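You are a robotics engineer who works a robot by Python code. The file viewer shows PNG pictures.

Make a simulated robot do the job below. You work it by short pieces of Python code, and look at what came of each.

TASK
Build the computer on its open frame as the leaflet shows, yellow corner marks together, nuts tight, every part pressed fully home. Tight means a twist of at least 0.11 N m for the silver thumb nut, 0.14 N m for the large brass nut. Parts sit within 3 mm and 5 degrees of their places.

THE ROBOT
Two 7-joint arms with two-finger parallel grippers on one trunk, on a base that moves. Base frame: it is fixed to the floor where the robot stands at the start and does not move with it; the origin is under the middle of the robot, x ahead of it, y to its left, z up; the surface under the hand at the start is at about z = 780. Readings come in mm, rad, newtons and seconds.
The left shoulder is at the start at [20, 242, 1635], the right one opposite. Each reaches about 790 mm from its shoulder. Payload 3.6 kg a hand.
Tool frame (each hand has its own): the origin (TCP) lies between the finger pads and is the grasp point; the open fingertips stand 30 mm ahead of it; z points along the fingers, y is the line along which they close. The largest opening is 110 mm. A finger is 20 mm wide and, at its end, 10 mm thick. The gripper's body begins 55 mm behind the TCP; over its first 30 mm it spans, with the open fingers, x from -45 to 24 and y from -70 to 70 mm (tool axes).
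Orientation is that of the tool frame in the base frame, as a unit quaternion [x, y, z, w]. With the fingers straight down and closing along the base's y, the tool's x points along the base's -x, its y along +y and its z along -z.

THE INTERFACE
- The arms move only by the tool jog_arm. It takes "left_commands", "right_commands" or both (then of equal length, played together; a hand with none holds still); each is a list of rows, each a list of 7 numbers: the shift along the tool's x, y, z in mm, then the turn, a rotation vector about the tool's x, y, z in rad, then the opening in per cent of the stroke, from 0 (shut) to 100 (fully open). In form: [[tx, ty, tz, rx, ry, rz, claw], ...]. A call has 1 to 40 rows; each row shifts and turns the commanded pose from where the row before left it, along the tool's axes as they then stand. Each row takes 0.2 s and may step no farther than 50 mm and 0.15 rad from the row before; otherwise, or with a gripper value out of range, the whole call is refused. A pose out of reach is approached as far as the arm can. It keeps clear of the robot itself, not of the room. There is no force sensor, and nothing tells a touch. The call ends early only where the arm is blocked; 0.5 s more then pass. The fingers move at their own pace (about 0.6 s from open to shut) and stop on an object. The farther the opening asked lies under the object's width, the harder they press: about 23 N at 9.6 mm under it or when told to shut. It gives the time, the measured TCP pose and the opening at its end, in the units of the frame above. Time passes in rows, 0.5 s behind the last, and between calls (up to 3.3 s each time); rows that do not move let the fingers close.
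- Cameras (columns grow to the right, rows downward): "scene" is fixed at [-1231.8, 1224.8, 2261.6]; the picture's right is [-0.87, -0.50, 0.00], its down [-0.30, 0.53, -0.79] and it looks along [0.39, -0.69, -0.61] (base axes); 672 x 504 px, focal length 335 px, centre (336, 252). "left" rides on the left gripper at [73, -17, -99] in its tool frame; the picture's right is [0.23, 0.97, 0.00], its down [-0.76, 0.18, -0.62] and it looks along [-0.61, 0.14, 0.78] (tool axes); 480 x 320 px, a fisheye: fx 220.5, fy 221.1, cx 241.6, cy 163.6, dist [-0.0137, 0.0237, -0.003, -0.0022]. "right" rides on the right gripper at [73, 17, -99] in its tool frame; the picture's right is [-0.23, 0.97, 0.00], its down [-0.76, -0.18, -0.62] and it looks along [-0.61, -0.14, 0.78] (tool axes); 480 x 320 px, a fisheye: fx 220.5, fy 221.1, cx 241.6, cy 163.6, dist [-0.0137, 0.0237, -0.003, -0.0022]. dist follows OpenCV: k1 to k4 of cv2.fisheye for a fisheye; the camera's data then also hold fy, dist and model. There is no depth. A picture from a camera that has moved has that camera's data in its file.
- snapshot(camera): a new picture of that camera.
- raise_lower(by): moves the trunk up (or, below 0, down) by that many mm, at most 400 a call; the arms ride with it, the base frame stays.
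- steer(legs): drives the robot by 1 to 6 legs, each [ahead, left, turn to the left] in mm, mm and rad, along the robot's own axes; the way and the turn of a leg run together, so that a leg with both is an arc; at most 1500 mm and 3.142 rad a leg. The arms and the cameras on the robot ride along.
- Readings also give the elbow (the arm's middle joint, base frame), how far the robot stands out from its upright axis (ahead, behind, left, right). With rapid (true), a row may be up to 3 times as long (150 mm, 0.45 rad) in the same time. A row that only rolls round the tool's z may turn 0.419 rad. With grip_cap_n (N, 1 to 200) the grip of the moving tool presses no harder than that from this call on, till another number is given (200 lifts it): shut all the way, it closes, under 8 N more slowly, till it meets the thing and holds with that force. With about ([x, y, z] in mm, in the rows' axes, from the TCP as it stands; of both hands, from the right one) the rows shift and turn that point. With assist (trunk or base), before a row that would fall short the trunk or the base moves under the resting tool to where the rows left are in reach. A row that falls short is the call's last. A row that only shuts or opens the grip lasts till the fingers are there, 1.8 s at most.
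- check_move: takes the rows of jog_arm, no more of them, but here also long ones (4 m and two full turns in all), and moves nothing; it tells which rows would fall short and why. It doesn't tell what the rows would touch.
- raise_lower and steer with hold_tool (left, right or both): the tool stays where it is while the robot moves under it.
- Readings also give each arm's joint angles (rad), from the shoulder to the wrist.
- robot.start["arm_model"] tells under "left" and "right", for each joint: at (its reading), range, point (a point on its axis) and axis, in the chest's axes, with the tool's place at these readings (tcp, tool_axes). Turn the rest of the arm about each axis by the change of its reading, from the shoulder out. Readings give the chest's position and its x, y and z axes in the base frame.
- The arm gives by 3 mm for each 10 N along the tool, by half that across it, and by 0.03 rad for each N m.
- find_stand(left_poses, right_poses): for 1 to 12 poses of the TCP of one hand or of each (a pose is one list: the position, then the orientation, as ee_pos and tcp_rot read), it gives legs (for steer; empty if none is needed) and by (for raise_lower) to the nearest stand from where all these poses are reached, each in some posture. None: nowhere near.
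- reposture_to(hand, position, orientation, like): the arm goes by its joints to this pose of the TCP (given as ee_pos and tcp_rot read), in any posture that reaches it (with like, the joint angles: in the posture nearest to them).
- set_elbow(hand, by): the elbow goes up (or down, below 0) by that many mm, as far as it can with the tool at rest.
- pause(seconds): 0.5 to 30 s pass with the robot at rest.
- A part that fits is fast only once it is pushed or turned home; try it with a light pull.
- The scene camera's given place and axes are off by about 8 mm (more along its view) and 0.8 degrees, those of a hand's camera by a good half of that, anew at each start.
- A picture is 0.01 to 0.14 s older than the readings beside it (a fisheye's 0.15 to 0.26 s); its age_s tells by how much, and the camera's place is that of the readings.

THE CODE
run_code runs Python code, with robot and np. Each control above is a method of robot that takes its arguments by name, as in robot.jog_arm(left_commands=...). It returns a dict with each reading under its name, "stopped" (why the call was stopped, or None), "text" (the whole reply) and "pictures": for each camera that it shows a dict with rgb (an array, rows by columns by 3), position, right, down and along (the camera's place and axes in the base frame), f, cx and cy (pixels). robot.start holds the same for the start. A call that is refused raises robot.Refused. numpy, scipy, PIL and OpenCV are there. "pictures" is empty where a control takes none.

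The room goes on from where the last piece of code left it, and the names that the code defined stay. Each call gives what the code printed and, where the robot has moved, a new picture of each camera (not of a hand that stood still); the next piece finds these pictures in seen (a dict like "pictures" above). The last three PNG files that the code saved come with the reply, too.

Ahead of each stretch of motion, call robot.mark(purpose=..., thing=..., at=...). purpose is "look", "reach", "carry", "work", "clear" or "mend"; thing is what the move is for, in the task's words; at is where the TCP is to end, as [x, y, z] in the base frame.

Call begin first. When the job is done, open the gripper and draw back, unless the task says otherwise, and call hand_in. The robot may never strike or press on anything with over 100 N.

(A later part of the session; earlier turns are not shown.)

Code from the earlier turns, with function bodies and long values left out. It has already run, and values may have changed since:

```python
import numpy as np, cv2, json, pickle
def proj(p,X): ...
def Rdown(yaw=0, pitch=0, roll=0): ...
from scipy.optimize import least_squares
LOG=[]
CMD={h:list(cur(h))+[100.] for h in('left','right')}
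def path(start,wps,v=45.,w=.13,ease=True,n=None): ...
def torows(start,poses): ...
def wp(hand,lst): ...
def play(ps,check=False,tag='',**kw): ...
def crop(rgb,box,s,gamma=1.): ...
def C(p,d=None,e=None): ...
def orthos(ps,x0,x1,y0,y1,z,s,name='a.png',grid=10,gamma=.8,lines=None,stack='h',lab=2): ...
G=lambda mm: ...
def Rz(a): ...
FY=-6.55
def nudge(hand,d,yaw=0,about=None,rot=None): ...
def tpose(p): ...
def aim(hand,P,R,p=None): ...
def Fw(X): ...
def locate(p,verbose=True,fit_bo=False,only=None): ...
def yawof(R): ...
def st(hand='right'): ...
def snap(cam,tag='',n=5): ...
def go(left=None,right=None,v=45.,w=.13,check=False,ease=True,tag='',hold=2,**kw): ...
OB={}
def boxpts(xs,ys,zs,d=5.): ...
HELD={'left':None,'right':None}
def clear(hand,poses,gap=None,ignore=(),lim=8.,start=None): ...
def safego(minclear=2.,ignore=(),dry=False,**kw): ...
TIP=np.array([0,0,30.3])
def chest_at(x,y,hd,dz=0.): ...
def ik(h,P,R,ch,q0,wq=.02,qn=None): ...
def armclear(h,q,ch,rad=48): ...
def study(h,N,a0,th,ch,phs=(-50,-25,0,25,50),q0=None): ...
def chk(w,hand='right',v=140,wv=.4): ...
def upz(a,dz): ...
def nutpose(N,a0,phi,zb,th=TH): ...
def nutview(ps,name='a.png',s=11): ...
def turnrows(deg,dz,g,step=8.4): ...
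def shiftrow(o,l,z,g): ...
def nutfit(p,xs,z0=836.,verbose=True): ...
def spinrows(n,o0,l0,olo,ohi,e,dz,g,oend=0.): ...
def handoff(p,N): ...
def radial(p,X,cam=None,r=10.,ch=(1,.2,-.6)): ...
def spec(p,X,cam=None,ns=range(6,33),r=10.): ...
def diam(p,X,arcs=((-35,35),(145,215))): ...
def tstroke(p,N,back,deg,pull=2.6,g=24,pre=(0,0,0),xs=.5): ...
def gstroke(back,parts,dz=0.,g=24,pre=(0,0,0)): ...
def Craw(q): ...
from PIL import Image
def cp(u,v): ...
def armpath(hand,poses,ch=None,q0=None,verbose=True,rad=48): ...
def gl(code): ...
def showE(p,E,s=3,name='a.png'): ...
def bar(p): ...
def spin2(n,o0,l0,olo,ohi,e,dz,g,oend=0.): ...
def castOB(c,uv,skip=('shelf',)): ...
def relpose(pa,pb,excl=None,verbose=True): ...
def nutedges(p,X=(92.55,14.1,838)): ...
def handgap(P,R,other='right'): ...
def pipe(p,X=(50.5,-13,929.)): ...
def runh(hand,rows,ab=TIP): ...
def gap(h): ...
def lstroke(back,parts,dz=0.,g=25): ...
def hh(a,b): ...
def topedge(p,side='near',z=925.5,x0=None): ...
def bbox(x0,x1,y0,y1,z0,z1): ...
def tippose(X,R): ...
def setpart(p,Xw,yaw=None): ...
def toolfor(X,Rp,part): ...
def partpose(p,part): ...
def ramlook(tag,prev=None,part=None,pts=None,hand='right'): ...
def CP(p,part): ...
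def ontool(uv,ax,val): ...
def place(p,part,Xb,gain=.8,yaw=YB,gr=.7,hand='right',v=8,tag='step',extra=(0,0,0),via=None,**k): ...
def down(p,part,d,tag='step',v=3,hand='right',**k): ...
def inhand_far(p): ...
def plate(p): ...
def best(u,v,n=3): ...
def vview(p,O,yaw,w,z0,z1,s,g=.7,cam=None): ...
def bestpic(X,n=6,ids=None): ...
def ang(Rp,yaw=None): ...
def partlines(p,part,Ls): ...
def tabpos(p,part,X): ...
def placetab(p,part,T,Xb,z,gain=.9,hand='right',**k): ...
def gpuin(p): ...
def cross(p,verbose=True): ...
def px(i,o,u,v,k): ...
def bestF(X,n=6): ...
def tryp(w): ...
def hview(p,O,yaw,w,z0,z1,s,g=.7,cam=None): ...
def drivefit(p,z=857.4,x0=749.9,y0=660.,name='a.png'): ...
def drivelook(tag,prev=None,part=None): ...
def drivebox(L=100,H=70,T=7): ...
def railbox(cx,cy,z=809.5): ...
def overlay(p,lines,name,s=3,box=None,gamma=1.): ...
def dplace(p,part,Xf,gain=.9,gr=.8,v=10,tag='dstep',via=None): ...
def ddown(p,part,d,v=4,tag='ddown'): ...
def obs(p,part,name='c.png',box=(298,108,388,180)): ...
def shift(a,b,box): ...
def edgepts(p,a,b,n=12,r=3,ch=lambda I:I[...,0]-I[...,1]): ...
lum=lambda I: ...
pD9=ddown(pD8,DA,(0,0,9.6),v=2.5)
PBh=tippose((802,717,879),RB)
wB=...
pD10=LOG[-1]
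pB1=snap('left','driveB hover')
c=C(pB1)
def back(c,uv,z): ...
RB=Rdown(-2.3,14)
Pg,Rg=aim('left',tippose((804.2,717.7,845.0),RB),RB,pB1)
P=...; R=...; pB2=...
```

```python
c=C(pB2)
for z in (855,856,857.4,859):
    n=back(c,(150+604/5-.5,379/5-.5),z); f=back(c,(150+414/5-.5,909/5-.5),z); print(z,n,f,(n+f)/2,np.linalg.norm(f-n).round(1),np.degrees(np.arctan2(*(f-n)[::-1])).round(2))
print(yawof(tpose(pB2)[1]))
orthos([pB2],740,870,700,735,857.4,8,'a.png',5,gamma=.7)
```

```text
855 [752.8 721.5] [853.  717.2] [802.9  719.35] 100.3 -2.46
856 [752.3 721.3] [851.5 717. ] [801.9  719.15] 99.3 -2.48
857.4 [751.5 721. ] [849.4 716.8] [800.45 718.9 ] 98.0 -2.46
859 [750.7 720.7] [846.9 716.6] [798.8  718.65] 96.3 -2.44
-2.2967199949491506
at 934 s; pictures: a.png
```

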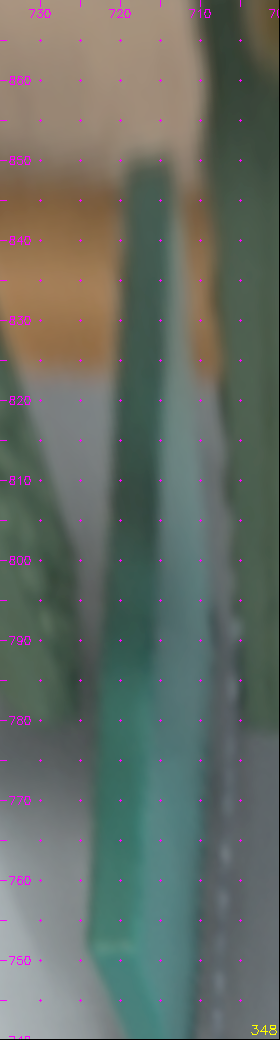

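```python
Pn,Rn=nudge('left',(1.5,2.6,-.8),yaw=-.15)
play({'left':[(Pn,Rn,G(18)),(Pn,Rn,G(12)),(Pn,Rn,0),(Pn,Rn,0),(Pn,Rn,0),(Pn,Rn,0)]})
pB3=snap('left','driveB grip'); st('left')
Image.fromarray(crop(pB3['rgb'],(200,10,320,130),8,.8)).save('b.png'); drivefit(pB3,855.6,752.,719.,name='a.png'); P,R=tpose(pB3); print(P+R@TIP,yawof(R))
```

```text
left [796.9 718.7 872.6] yaw -2.4 c-m [-0.3  0.   1.2] [-0.16 -0.19  0.11] gap 6.1 q7 0.227 bow -0.1538 None
[803.643 718.419 843.493] -2.389323170322568
at 936 s; pictures: scene, left, b.png, a.png
```

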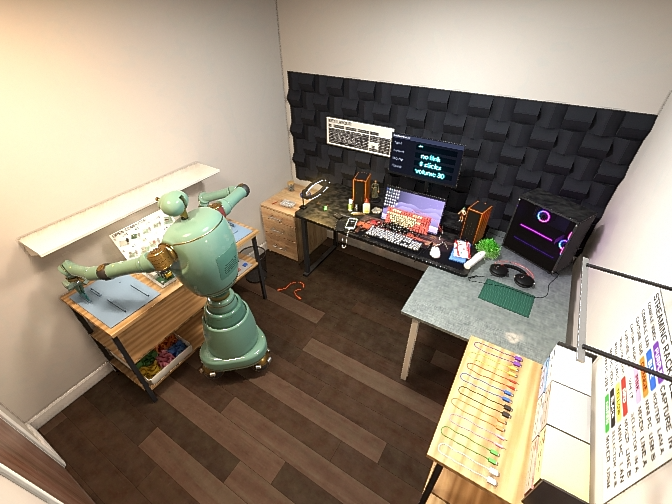

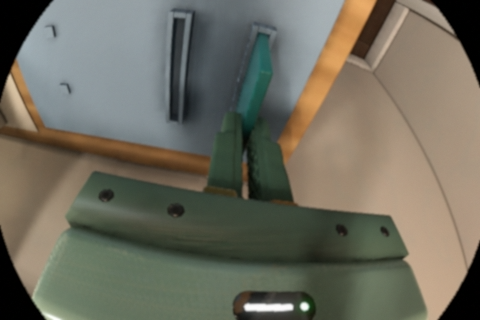

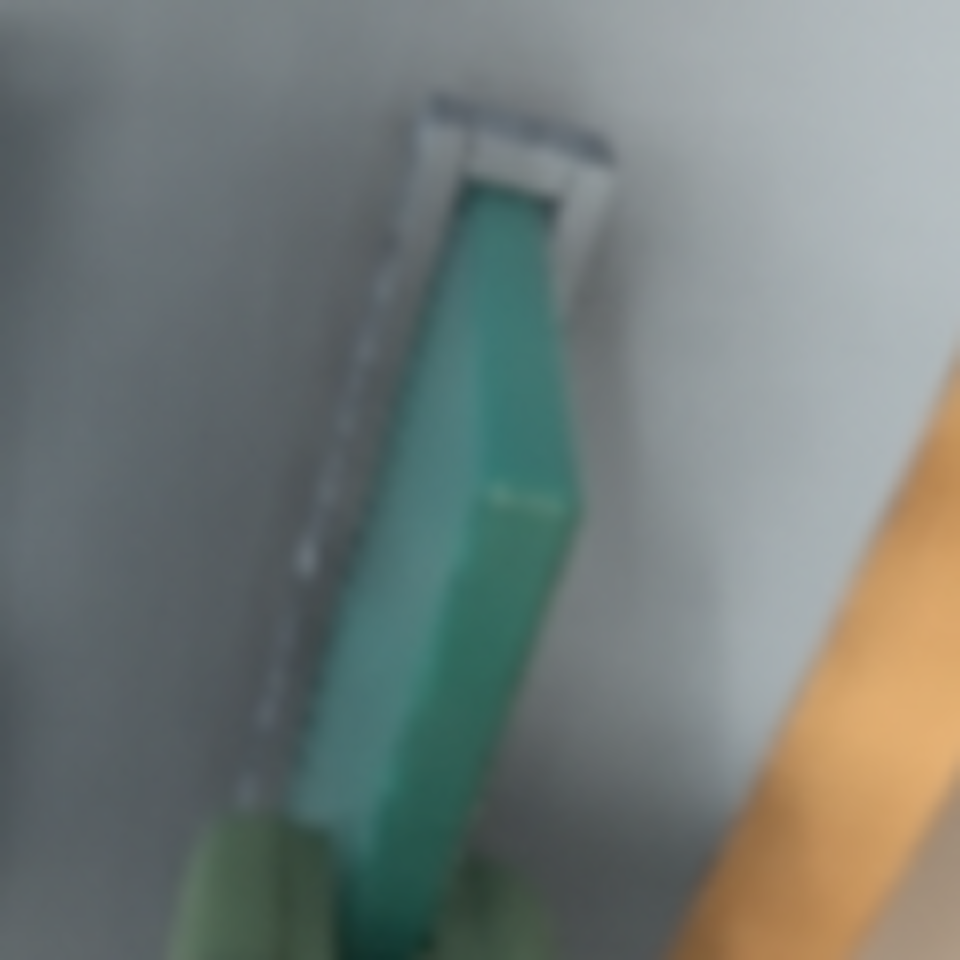

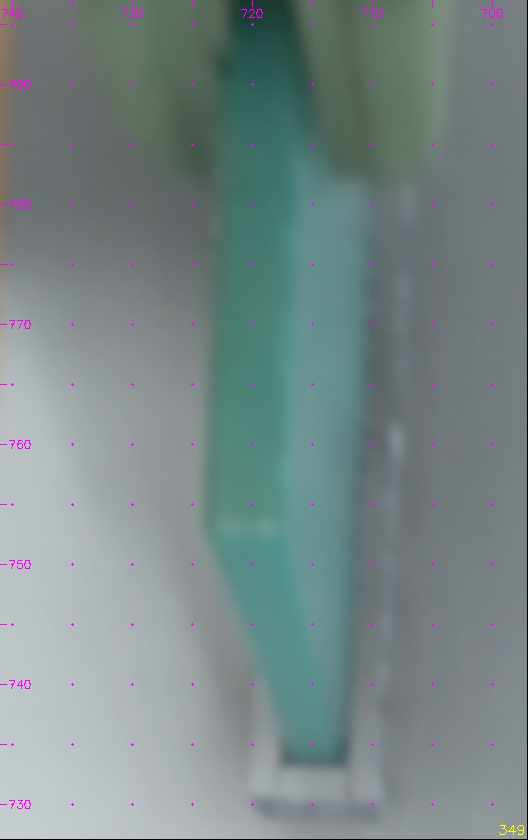

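```python
c=C(pB3); uvn=proj(c,np.array([753.0,720.6,855.6])); zt=857.0; n=back(c,uvn,zt); print(n)
P,R=tpose(pB3); yw=yawof(R); Xc=np.r_[n+49.8*Rz(yw)[:2,0],zt]; DB=setpart(pB3,Xc,yw); DB[0][1]=0; print(DB)
HELD['left']=boxpts((-50,50),(-3.5,3.5),(-70,0))@DB[1].T+DB[0]
OB.pop('driveB',None)
Pt,Rt=toolfor(Fw(np.array([-61.9,-194.55,894.])),Rz(FY),DB); print(Pt)
P_,R_,_=CMD['left']
wC=[(P_+[0,0,24],R_),((660,580,938),R_),((600,450,1035),Rdown(-4,13)),((570,235,1035),Rdown(-6,13)),(Pt+[15,18,75],Rt),(Pt+[0,0,25],Rt),(Pt+[1.2,.5,.5],Rt)]
pp=tryp(wC); clear('left',pp); o=armpath('left',pp,verbose=False)
print([hh(x,CMD['right']) for x in pp[-6:]], hh((Pt-[0,0,40],Rt),CMD['right']))
print(robot.check_move(left_commands=torows(CMD['left'],path(CMD['left'],wp('left',wC+[(Pt-[0,0,42],Rt)]),45,.13,False)))['text'][:300])
```

```text
[752.3 720.4]
(array([-1.709,  0.   , 16.809]), array([[-0.971,  0.   , -0.24 ],
       [ 0.   ,  1.   ,  0.   ],
       [ 0.24 ,  0.   , -0.971]]))
[484.553 109.531 909.906]
every row is in reach  22
left clearance <8: {('held', 'psu'): (3.5, 19)} of 22 rows
arm min (3, 40, 'shelf')
[np.float64(175.0), np.float64(145.0), np.float64(117.0), np.float64(106.0), np.float64(98.0), np.float64(95.0)] 99.0
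every row is in reach
at 936 s; pictures: scene
```

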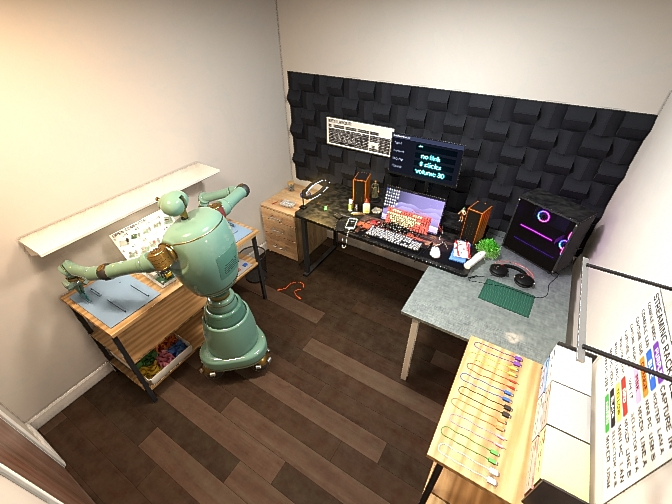

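```python
wC=[((660,580,938),R_),((600,450,1035),Rdown(-4,13)),((565,235,1035),Rdown(-6,13)),(Pt+[0,10,80],Rt),(Pt+[-1,0,30],Rt),(Pt+[1.2,.5,.5],Rt)]
full=[(P_+[0,0,24],R_)]+wC
pp=tryp(full); cl=clear('left',pp,lim=14); o=armpath('left',pp,verbose=False)
if cl>=9:
    robot.mark(purpose='carry',thing='second drive to the outer rail',at=list(Pt.round()))
    ps=path(CMD['left'],wp('left',[(P_+[0,0,24],R_)]),10,.1,False)
    ps+=path(ps[-1],[(np.array(w[0],float),w[1],0) for w in wC[:-1]],40,.12,True)
    ps+=path(ps[-1],[(wC[-1][0],Rt,0)],12,.1,False); ps+=[ps[-1]]*2
    print(len(ps)); play({'left':ps}); st('left')
    pB4=drivelook('driveB over',None,DB)
    q,Ls=obs(pB4,DB,box=(298,100,398,180))
    overlay(pB4,Ls,'a.png',s=14,box=(230,18,290,85),gamma=.7)
```

```text
every row is in reach  22
left clearance <14: {('held', 'table'): (11.7, 0), ('held', 'psu'): (12.0, 21)} of 22 rows
arm min (3, 40, 'shelf')
32
left [485.1 109.1 908.7] yaw -6.7 c-m [0.7 0.9 1.7] [-0.27 -0.54  0.12] gap 6.1 q7 2.382 bow -0.1514 None
loc 350 n 213 med 0.43 e [ 0.56 -0.59 -0.17] [ 0.04 -0.04 -0.12] sd [0.28 0.19 0.35]
350 top [ -61.14 -194.61  892.72] bottom [ -61.69 -194.29  822.73] ang [ 0.26  0.45 -0.32] cmd-true [0.3 0.7 1.7] gap 6.1
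at 943 s; pictures: scene, left, c.png, a.png
```

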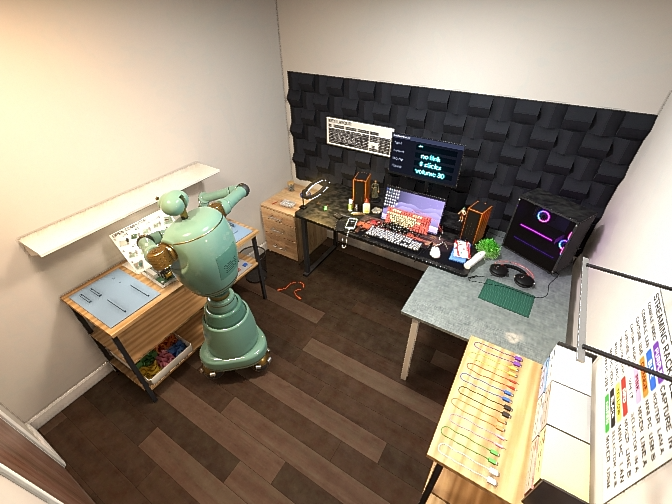

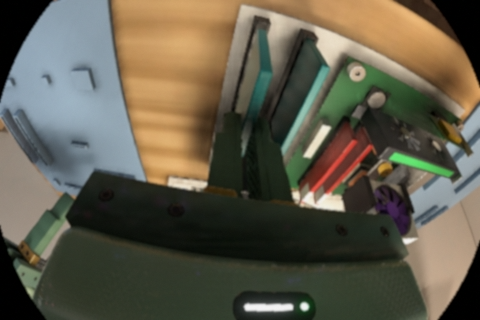

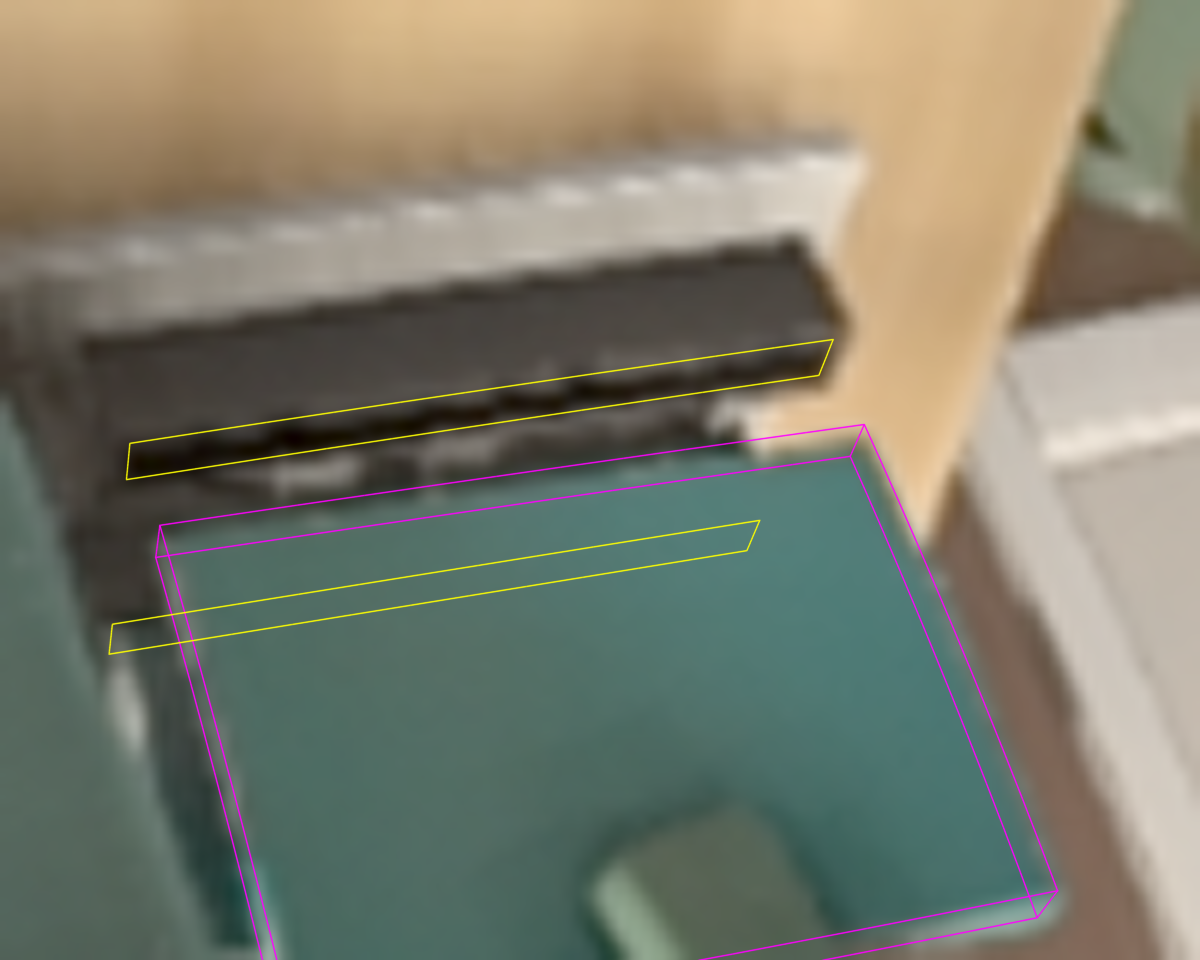

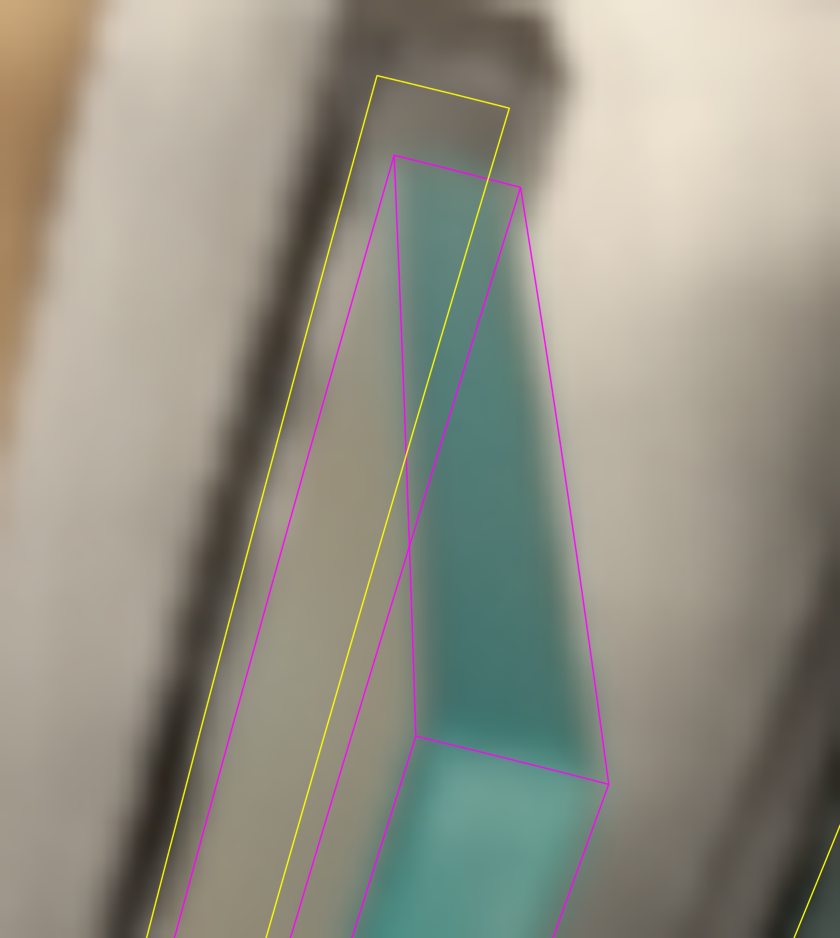

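```python
pB5=dplace(pB4,DB,(-61.5,-194.2,881.0),v=6,gr=.9)
q,Ls=obs(pB5,DB,box=(298,100,398,180))
overlay(pB5,Ls,'a.png',s=14,box=(230,12,290,80),gamma=.7)
```

```text
352 top [ -61.32 -194.23  880.13] bottom [ -61.46 -194.43  810.13] ang [-0.16  0.11  0.16] cmd-true [0.2 0.7 2.6] gap 6.1
at 944 s; pictures: scene, left, c.png, a.png
```

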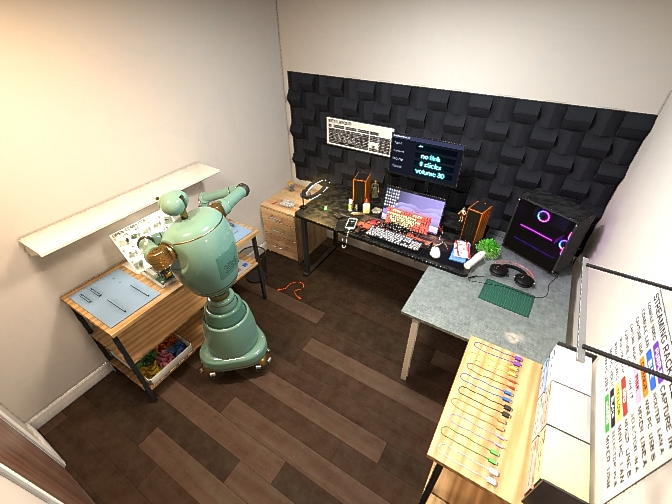

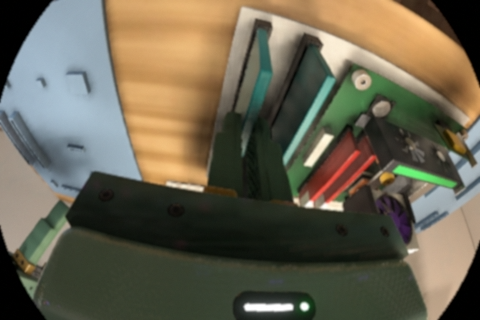

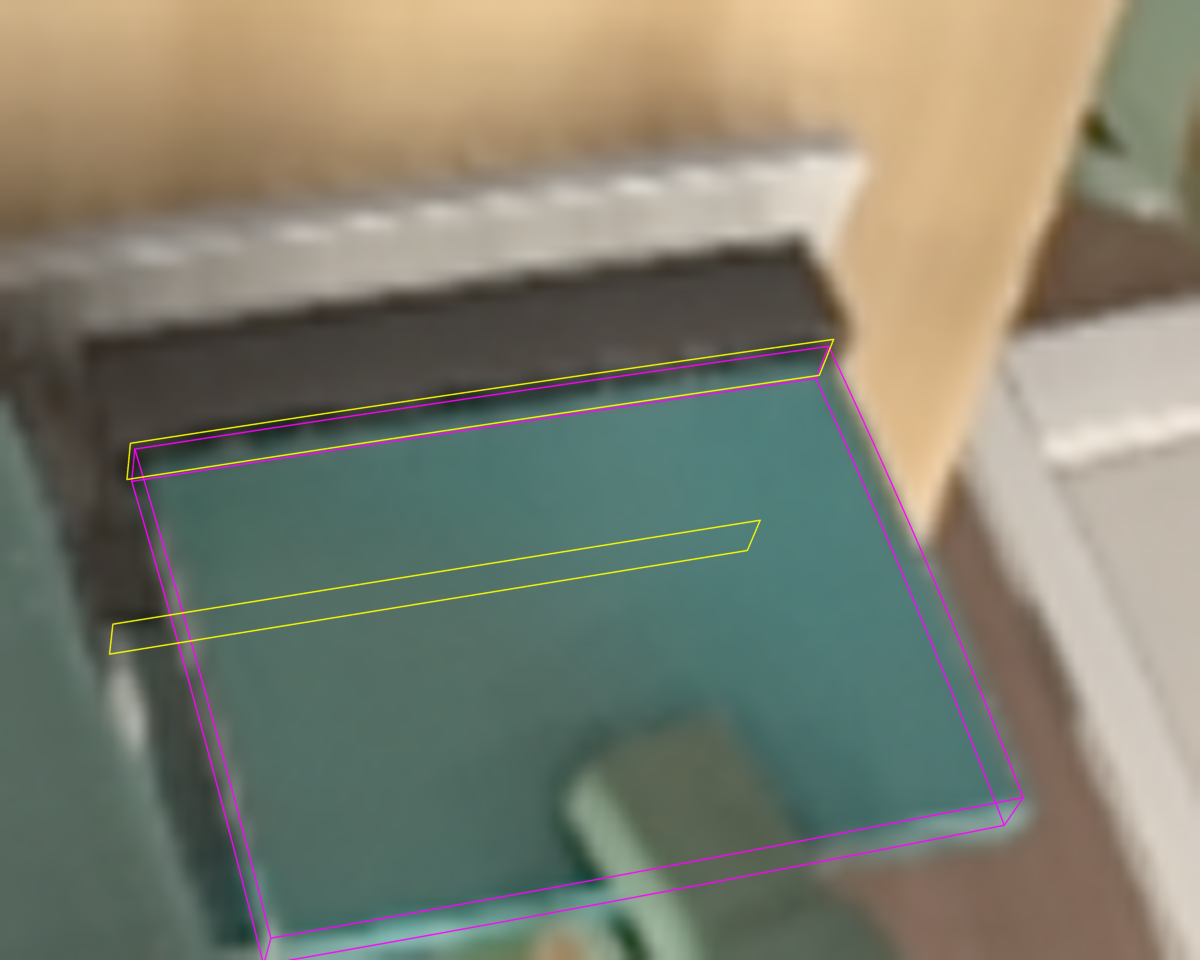

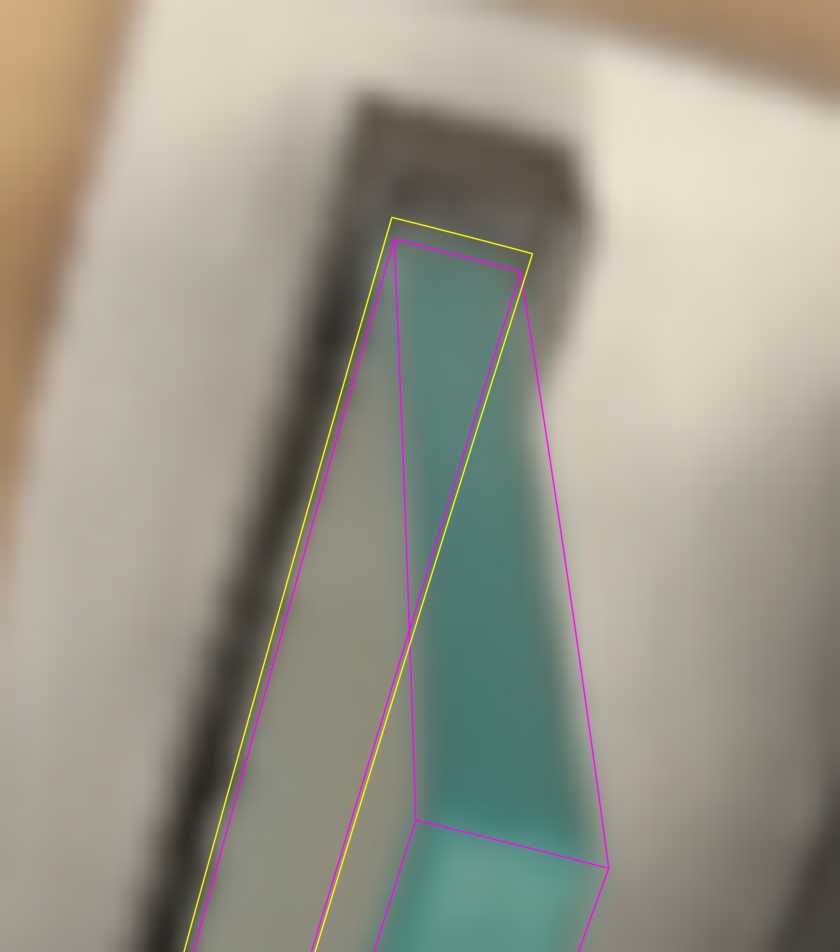

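```python
pB6=ddown(pB5,DB,(-.1,.2,-9),v=3)
q,Ls=obs(pB6,DB,box=(298,100,398,180))
overlay(pB6,Ls,'a.png',s=14,box=(230,12,290,80),gamma=.7)
```

```text
354 top [ -61.82 -194.31  871.87] bottom [ -61.44 -194.18  801.88] ang [ 0.11 -0.32  0.15] cmd-true [0.7 1.  1.9] gap 6.1
at 946 s; pictures: scene, left, c.png, a.png
```

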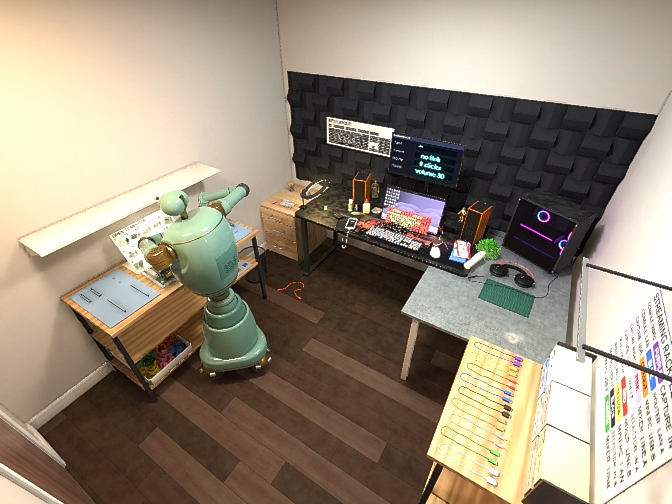

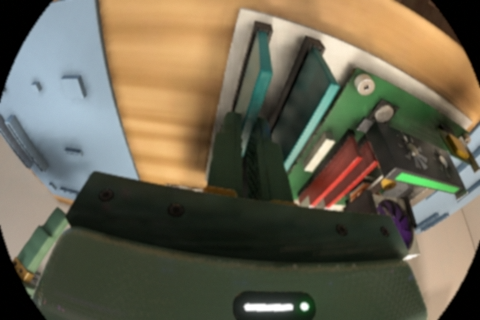

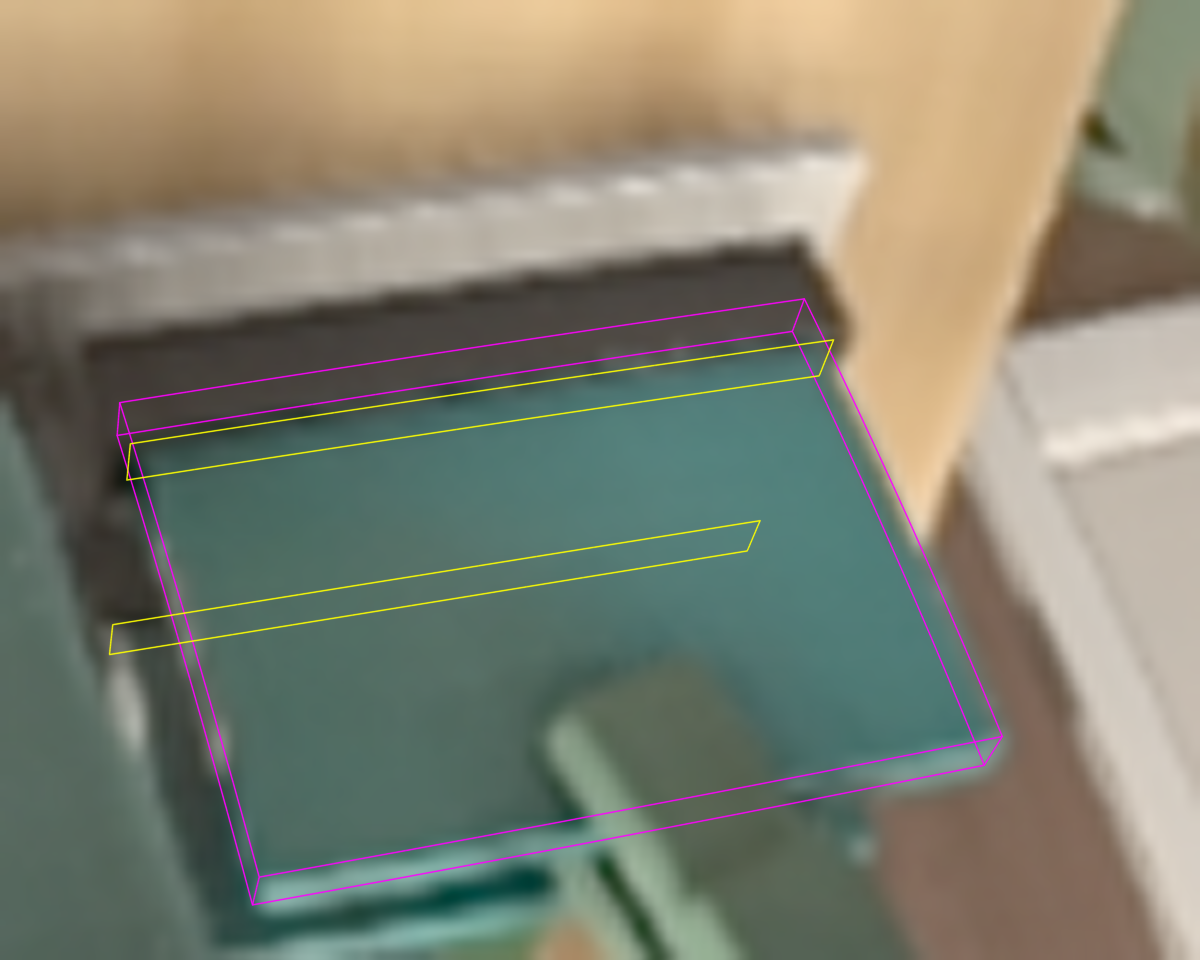

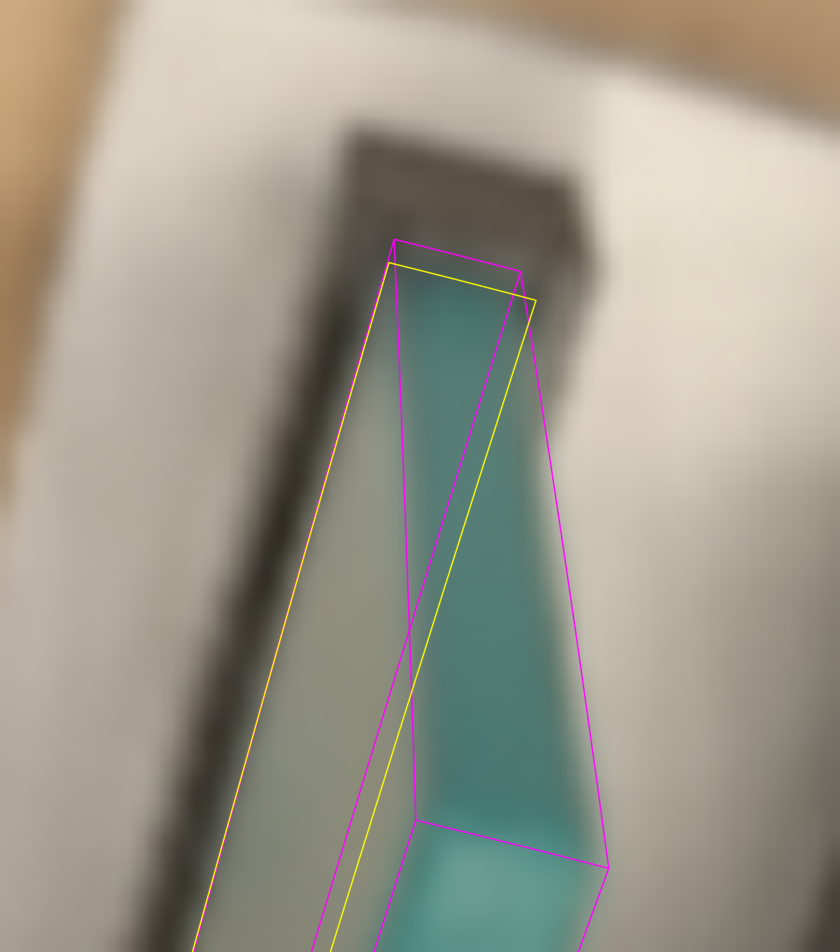

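```python
robot.mark(purpose='work',thing='press the second drive home',at=[485,109,877])
pB7=ddown(pB6,DB,(0,0,-15),v=2.5); st('left')
q7_,Ls=obs(pB7,DB,box=(298,100,398,180))
overlay(pB7,Ls,'a.png',s=14,box=(230,12,290,80),gamma=.7)
```

```text
356 top [ -61.48 -193.55  860.73] bottom [ -61.13 -193.67  790.73] ang [-0.1  -0.29  0.07] cmd-true [ 0.3  0.2 -2. ] gap 6.1
left [484.6 111.9 876.4] yaw -6.3 c-m [ 0.7 -1.2 -1.8] [-0.12 -0.24  0.11] gap 6.1 q7 2.37 bow -0.1525 None
at 947 s; pictures: scene, left, c.png, a.png
```

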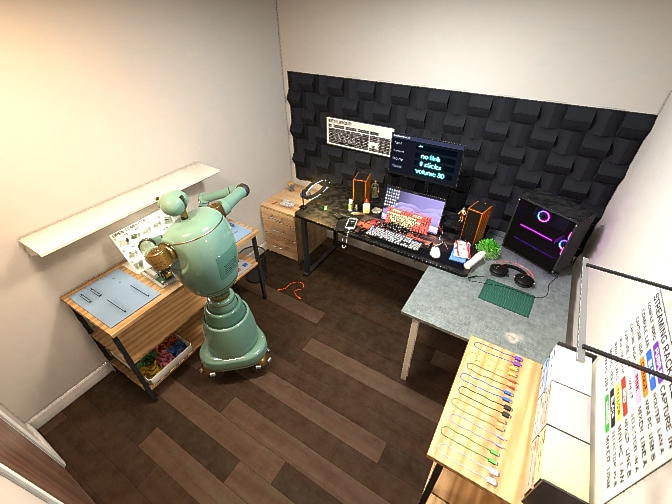

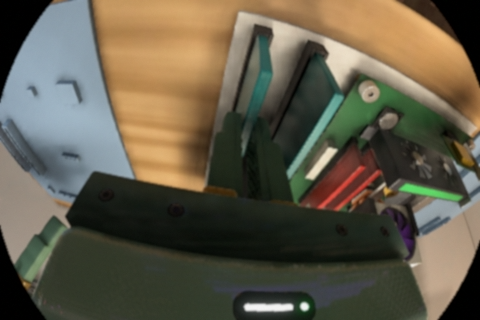

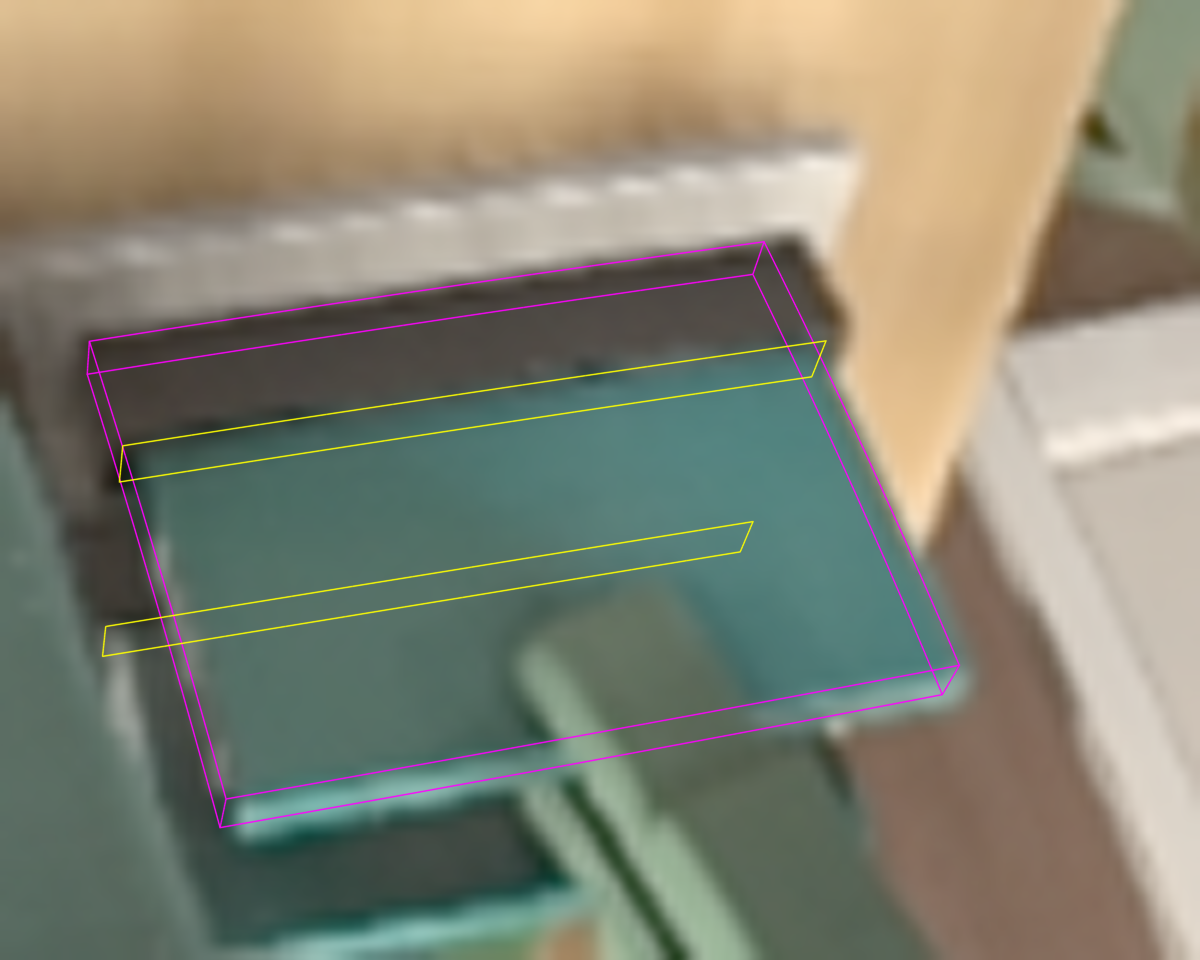

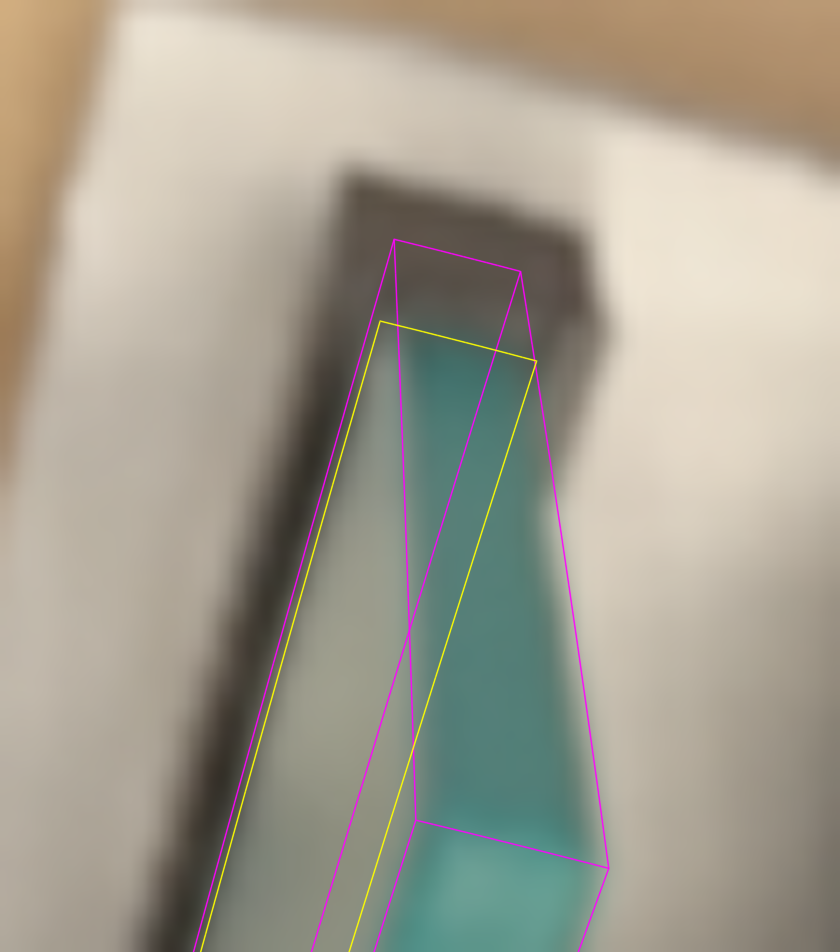

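```python
pB8=ddown(pB7,DB,(0,0,-4.3),v=1.5); st('left')
q8_=snap('right','obs')
if partpose(pB8,DB)[0][2]>859.7:
    robot.mark(purpose='work',thing='light pull on the second drive',at=[485,110,878])
    dz=3.0-(CMD['left'][0]-tpose(pB8)[0])[2]-.0
    pB9=ddown(pB8,DB,(0,0,dz+.3),v=2.5); st('left')
    q9_,Ls=obs(pB9,DB,box=(298,100,398,180))
    for p in (q7_,q8_,q9_):
        print('top L',edgepts(p,(320,166),(335,163),ch=lum,r=2.2).mean().round(2),'top R',edgepts(p,(369,157.3),(376,156),ch=lum,r=2.2).mean().round(2),'rail2 L',edgepts(p,(308,127.5),(325,125),ch=lum).mean().round(2),'rail2 R',edgepts(p,(345,122.3),(362,120),ch=lum).mean().round(2))
```

```text
358 top [ -61.4  -193.48  860.45] bottom [ -60.44 -193.75  790.45] ang [-0.22 -0.79  0.09] cmd-true [ 0.3  0.1 -5.9] gap 6.1
left [484.3 111.9 876.1] yaw -6.4 c-m [ 1.  -1.2 -5.8] [0.02 0.45 0.24] gap 6.1 q7 2.375 bow -0.1522 None
360 top [ -61.22 -193.95  860.66] bottom [ -60.49 -193.83  790.66] ang [ 0.1  -0.59  0.11] cmd-true [0.2 0.7 3.1] gap 6.1
left [484.6 111.5 876.4] yaw -6.5 c-m [ 0.7 -0.8  3.2] [-0.34  0.24  0.2 ] gap 6.1 q7 2.377 bow -0.1532 None
top L 0.89 top R 0.68 rail2 L -0.66 rail2 R -0.81
top L 0.92 top R 0.49 rail2 L -0.7 rail2 R -0.83
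top L 0.87 top R 0.57 rail2 L -0.6 rail2 R -0.77
at 950 s; pictures: scene, c.png
```

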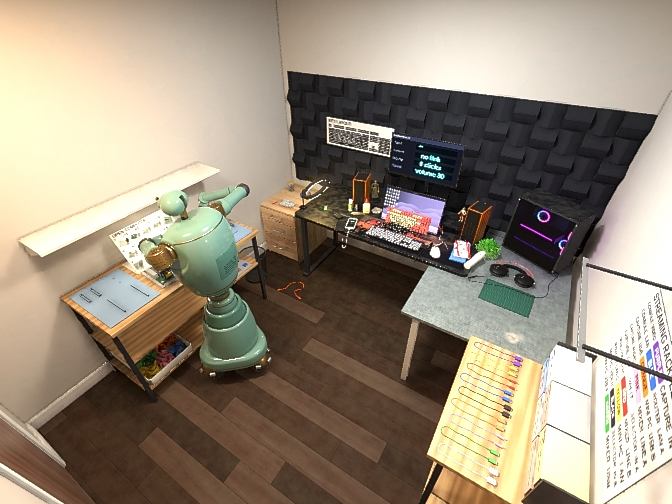

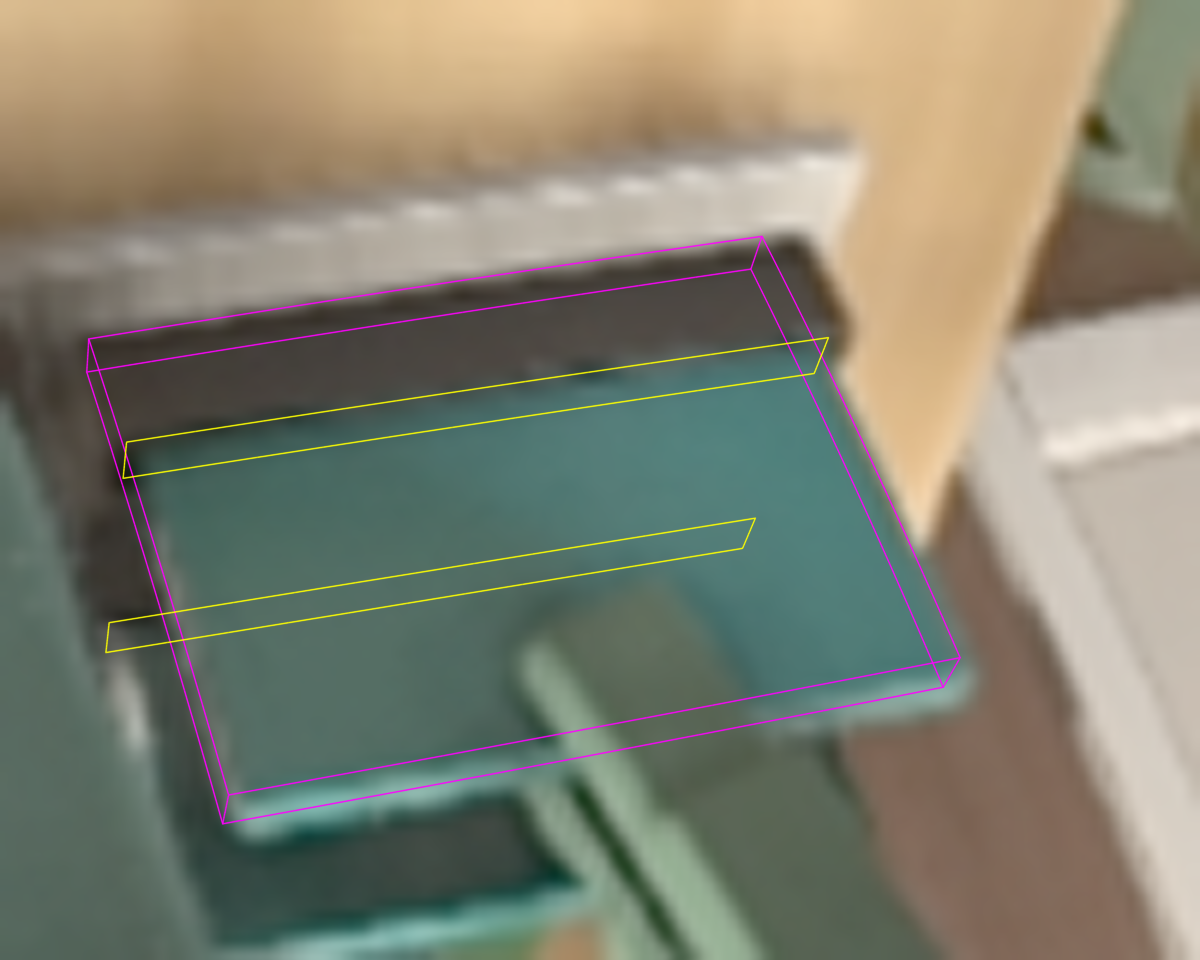

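```python
HELD['left']=None
OB['driveBS']=dict(c=Fw(np.array([-61.3,-194.,827.5])),h=np.array([50,3.5,35.]),R=Rz(FY))
P_,R_,_=CMD['left']
wE=[(P_+[0,0,35],R_,G(22)),((515,150,985),R_,G(50)),((570,240,1035),Rdown(-6,13),G(80))]
sv=CMD['left']; CMD['left']=(P_,R_,G(22))
pp=tryp(wE); c1=clear('left',pp); o=armpath('left',pp,verbose=False); CMD['left']=sv
if c1>=5 and min(x[1] for x in o)>18:
    robot.mark(purpose='clear',thing='second drive and the finished computer',at=[570,240,1035])
    play({'left':[(P_+[0,0,-1.],R_,G(22))]*2})
    pB10=snap('left','driveB released')
    go(left=wE,v=40); st('left')
    pF=snap('left','final'); qF=snap('right','final')
    Image.fromarray(crop(pF['rgb'],(0,0,480,320),3,.85)).save('a.png'); Image.fromarray(crop(qF['rgb'],(0,0,480,320),3,.85)).save('b.png')
```

```text
every row is in reach  6
left clearance <8: none of 6 rows
arm min (5, 100, 'shelf')
left [ 570.   241.7 1032.9] yaw -6.2 c-m [ 0.  -1.7  2.1] [-0.14 -0.22  0.22] gap 79.7 q7 2.218 bow -0.1527 None
at 952 s; pictures: scene, left, a.png, b.png
```

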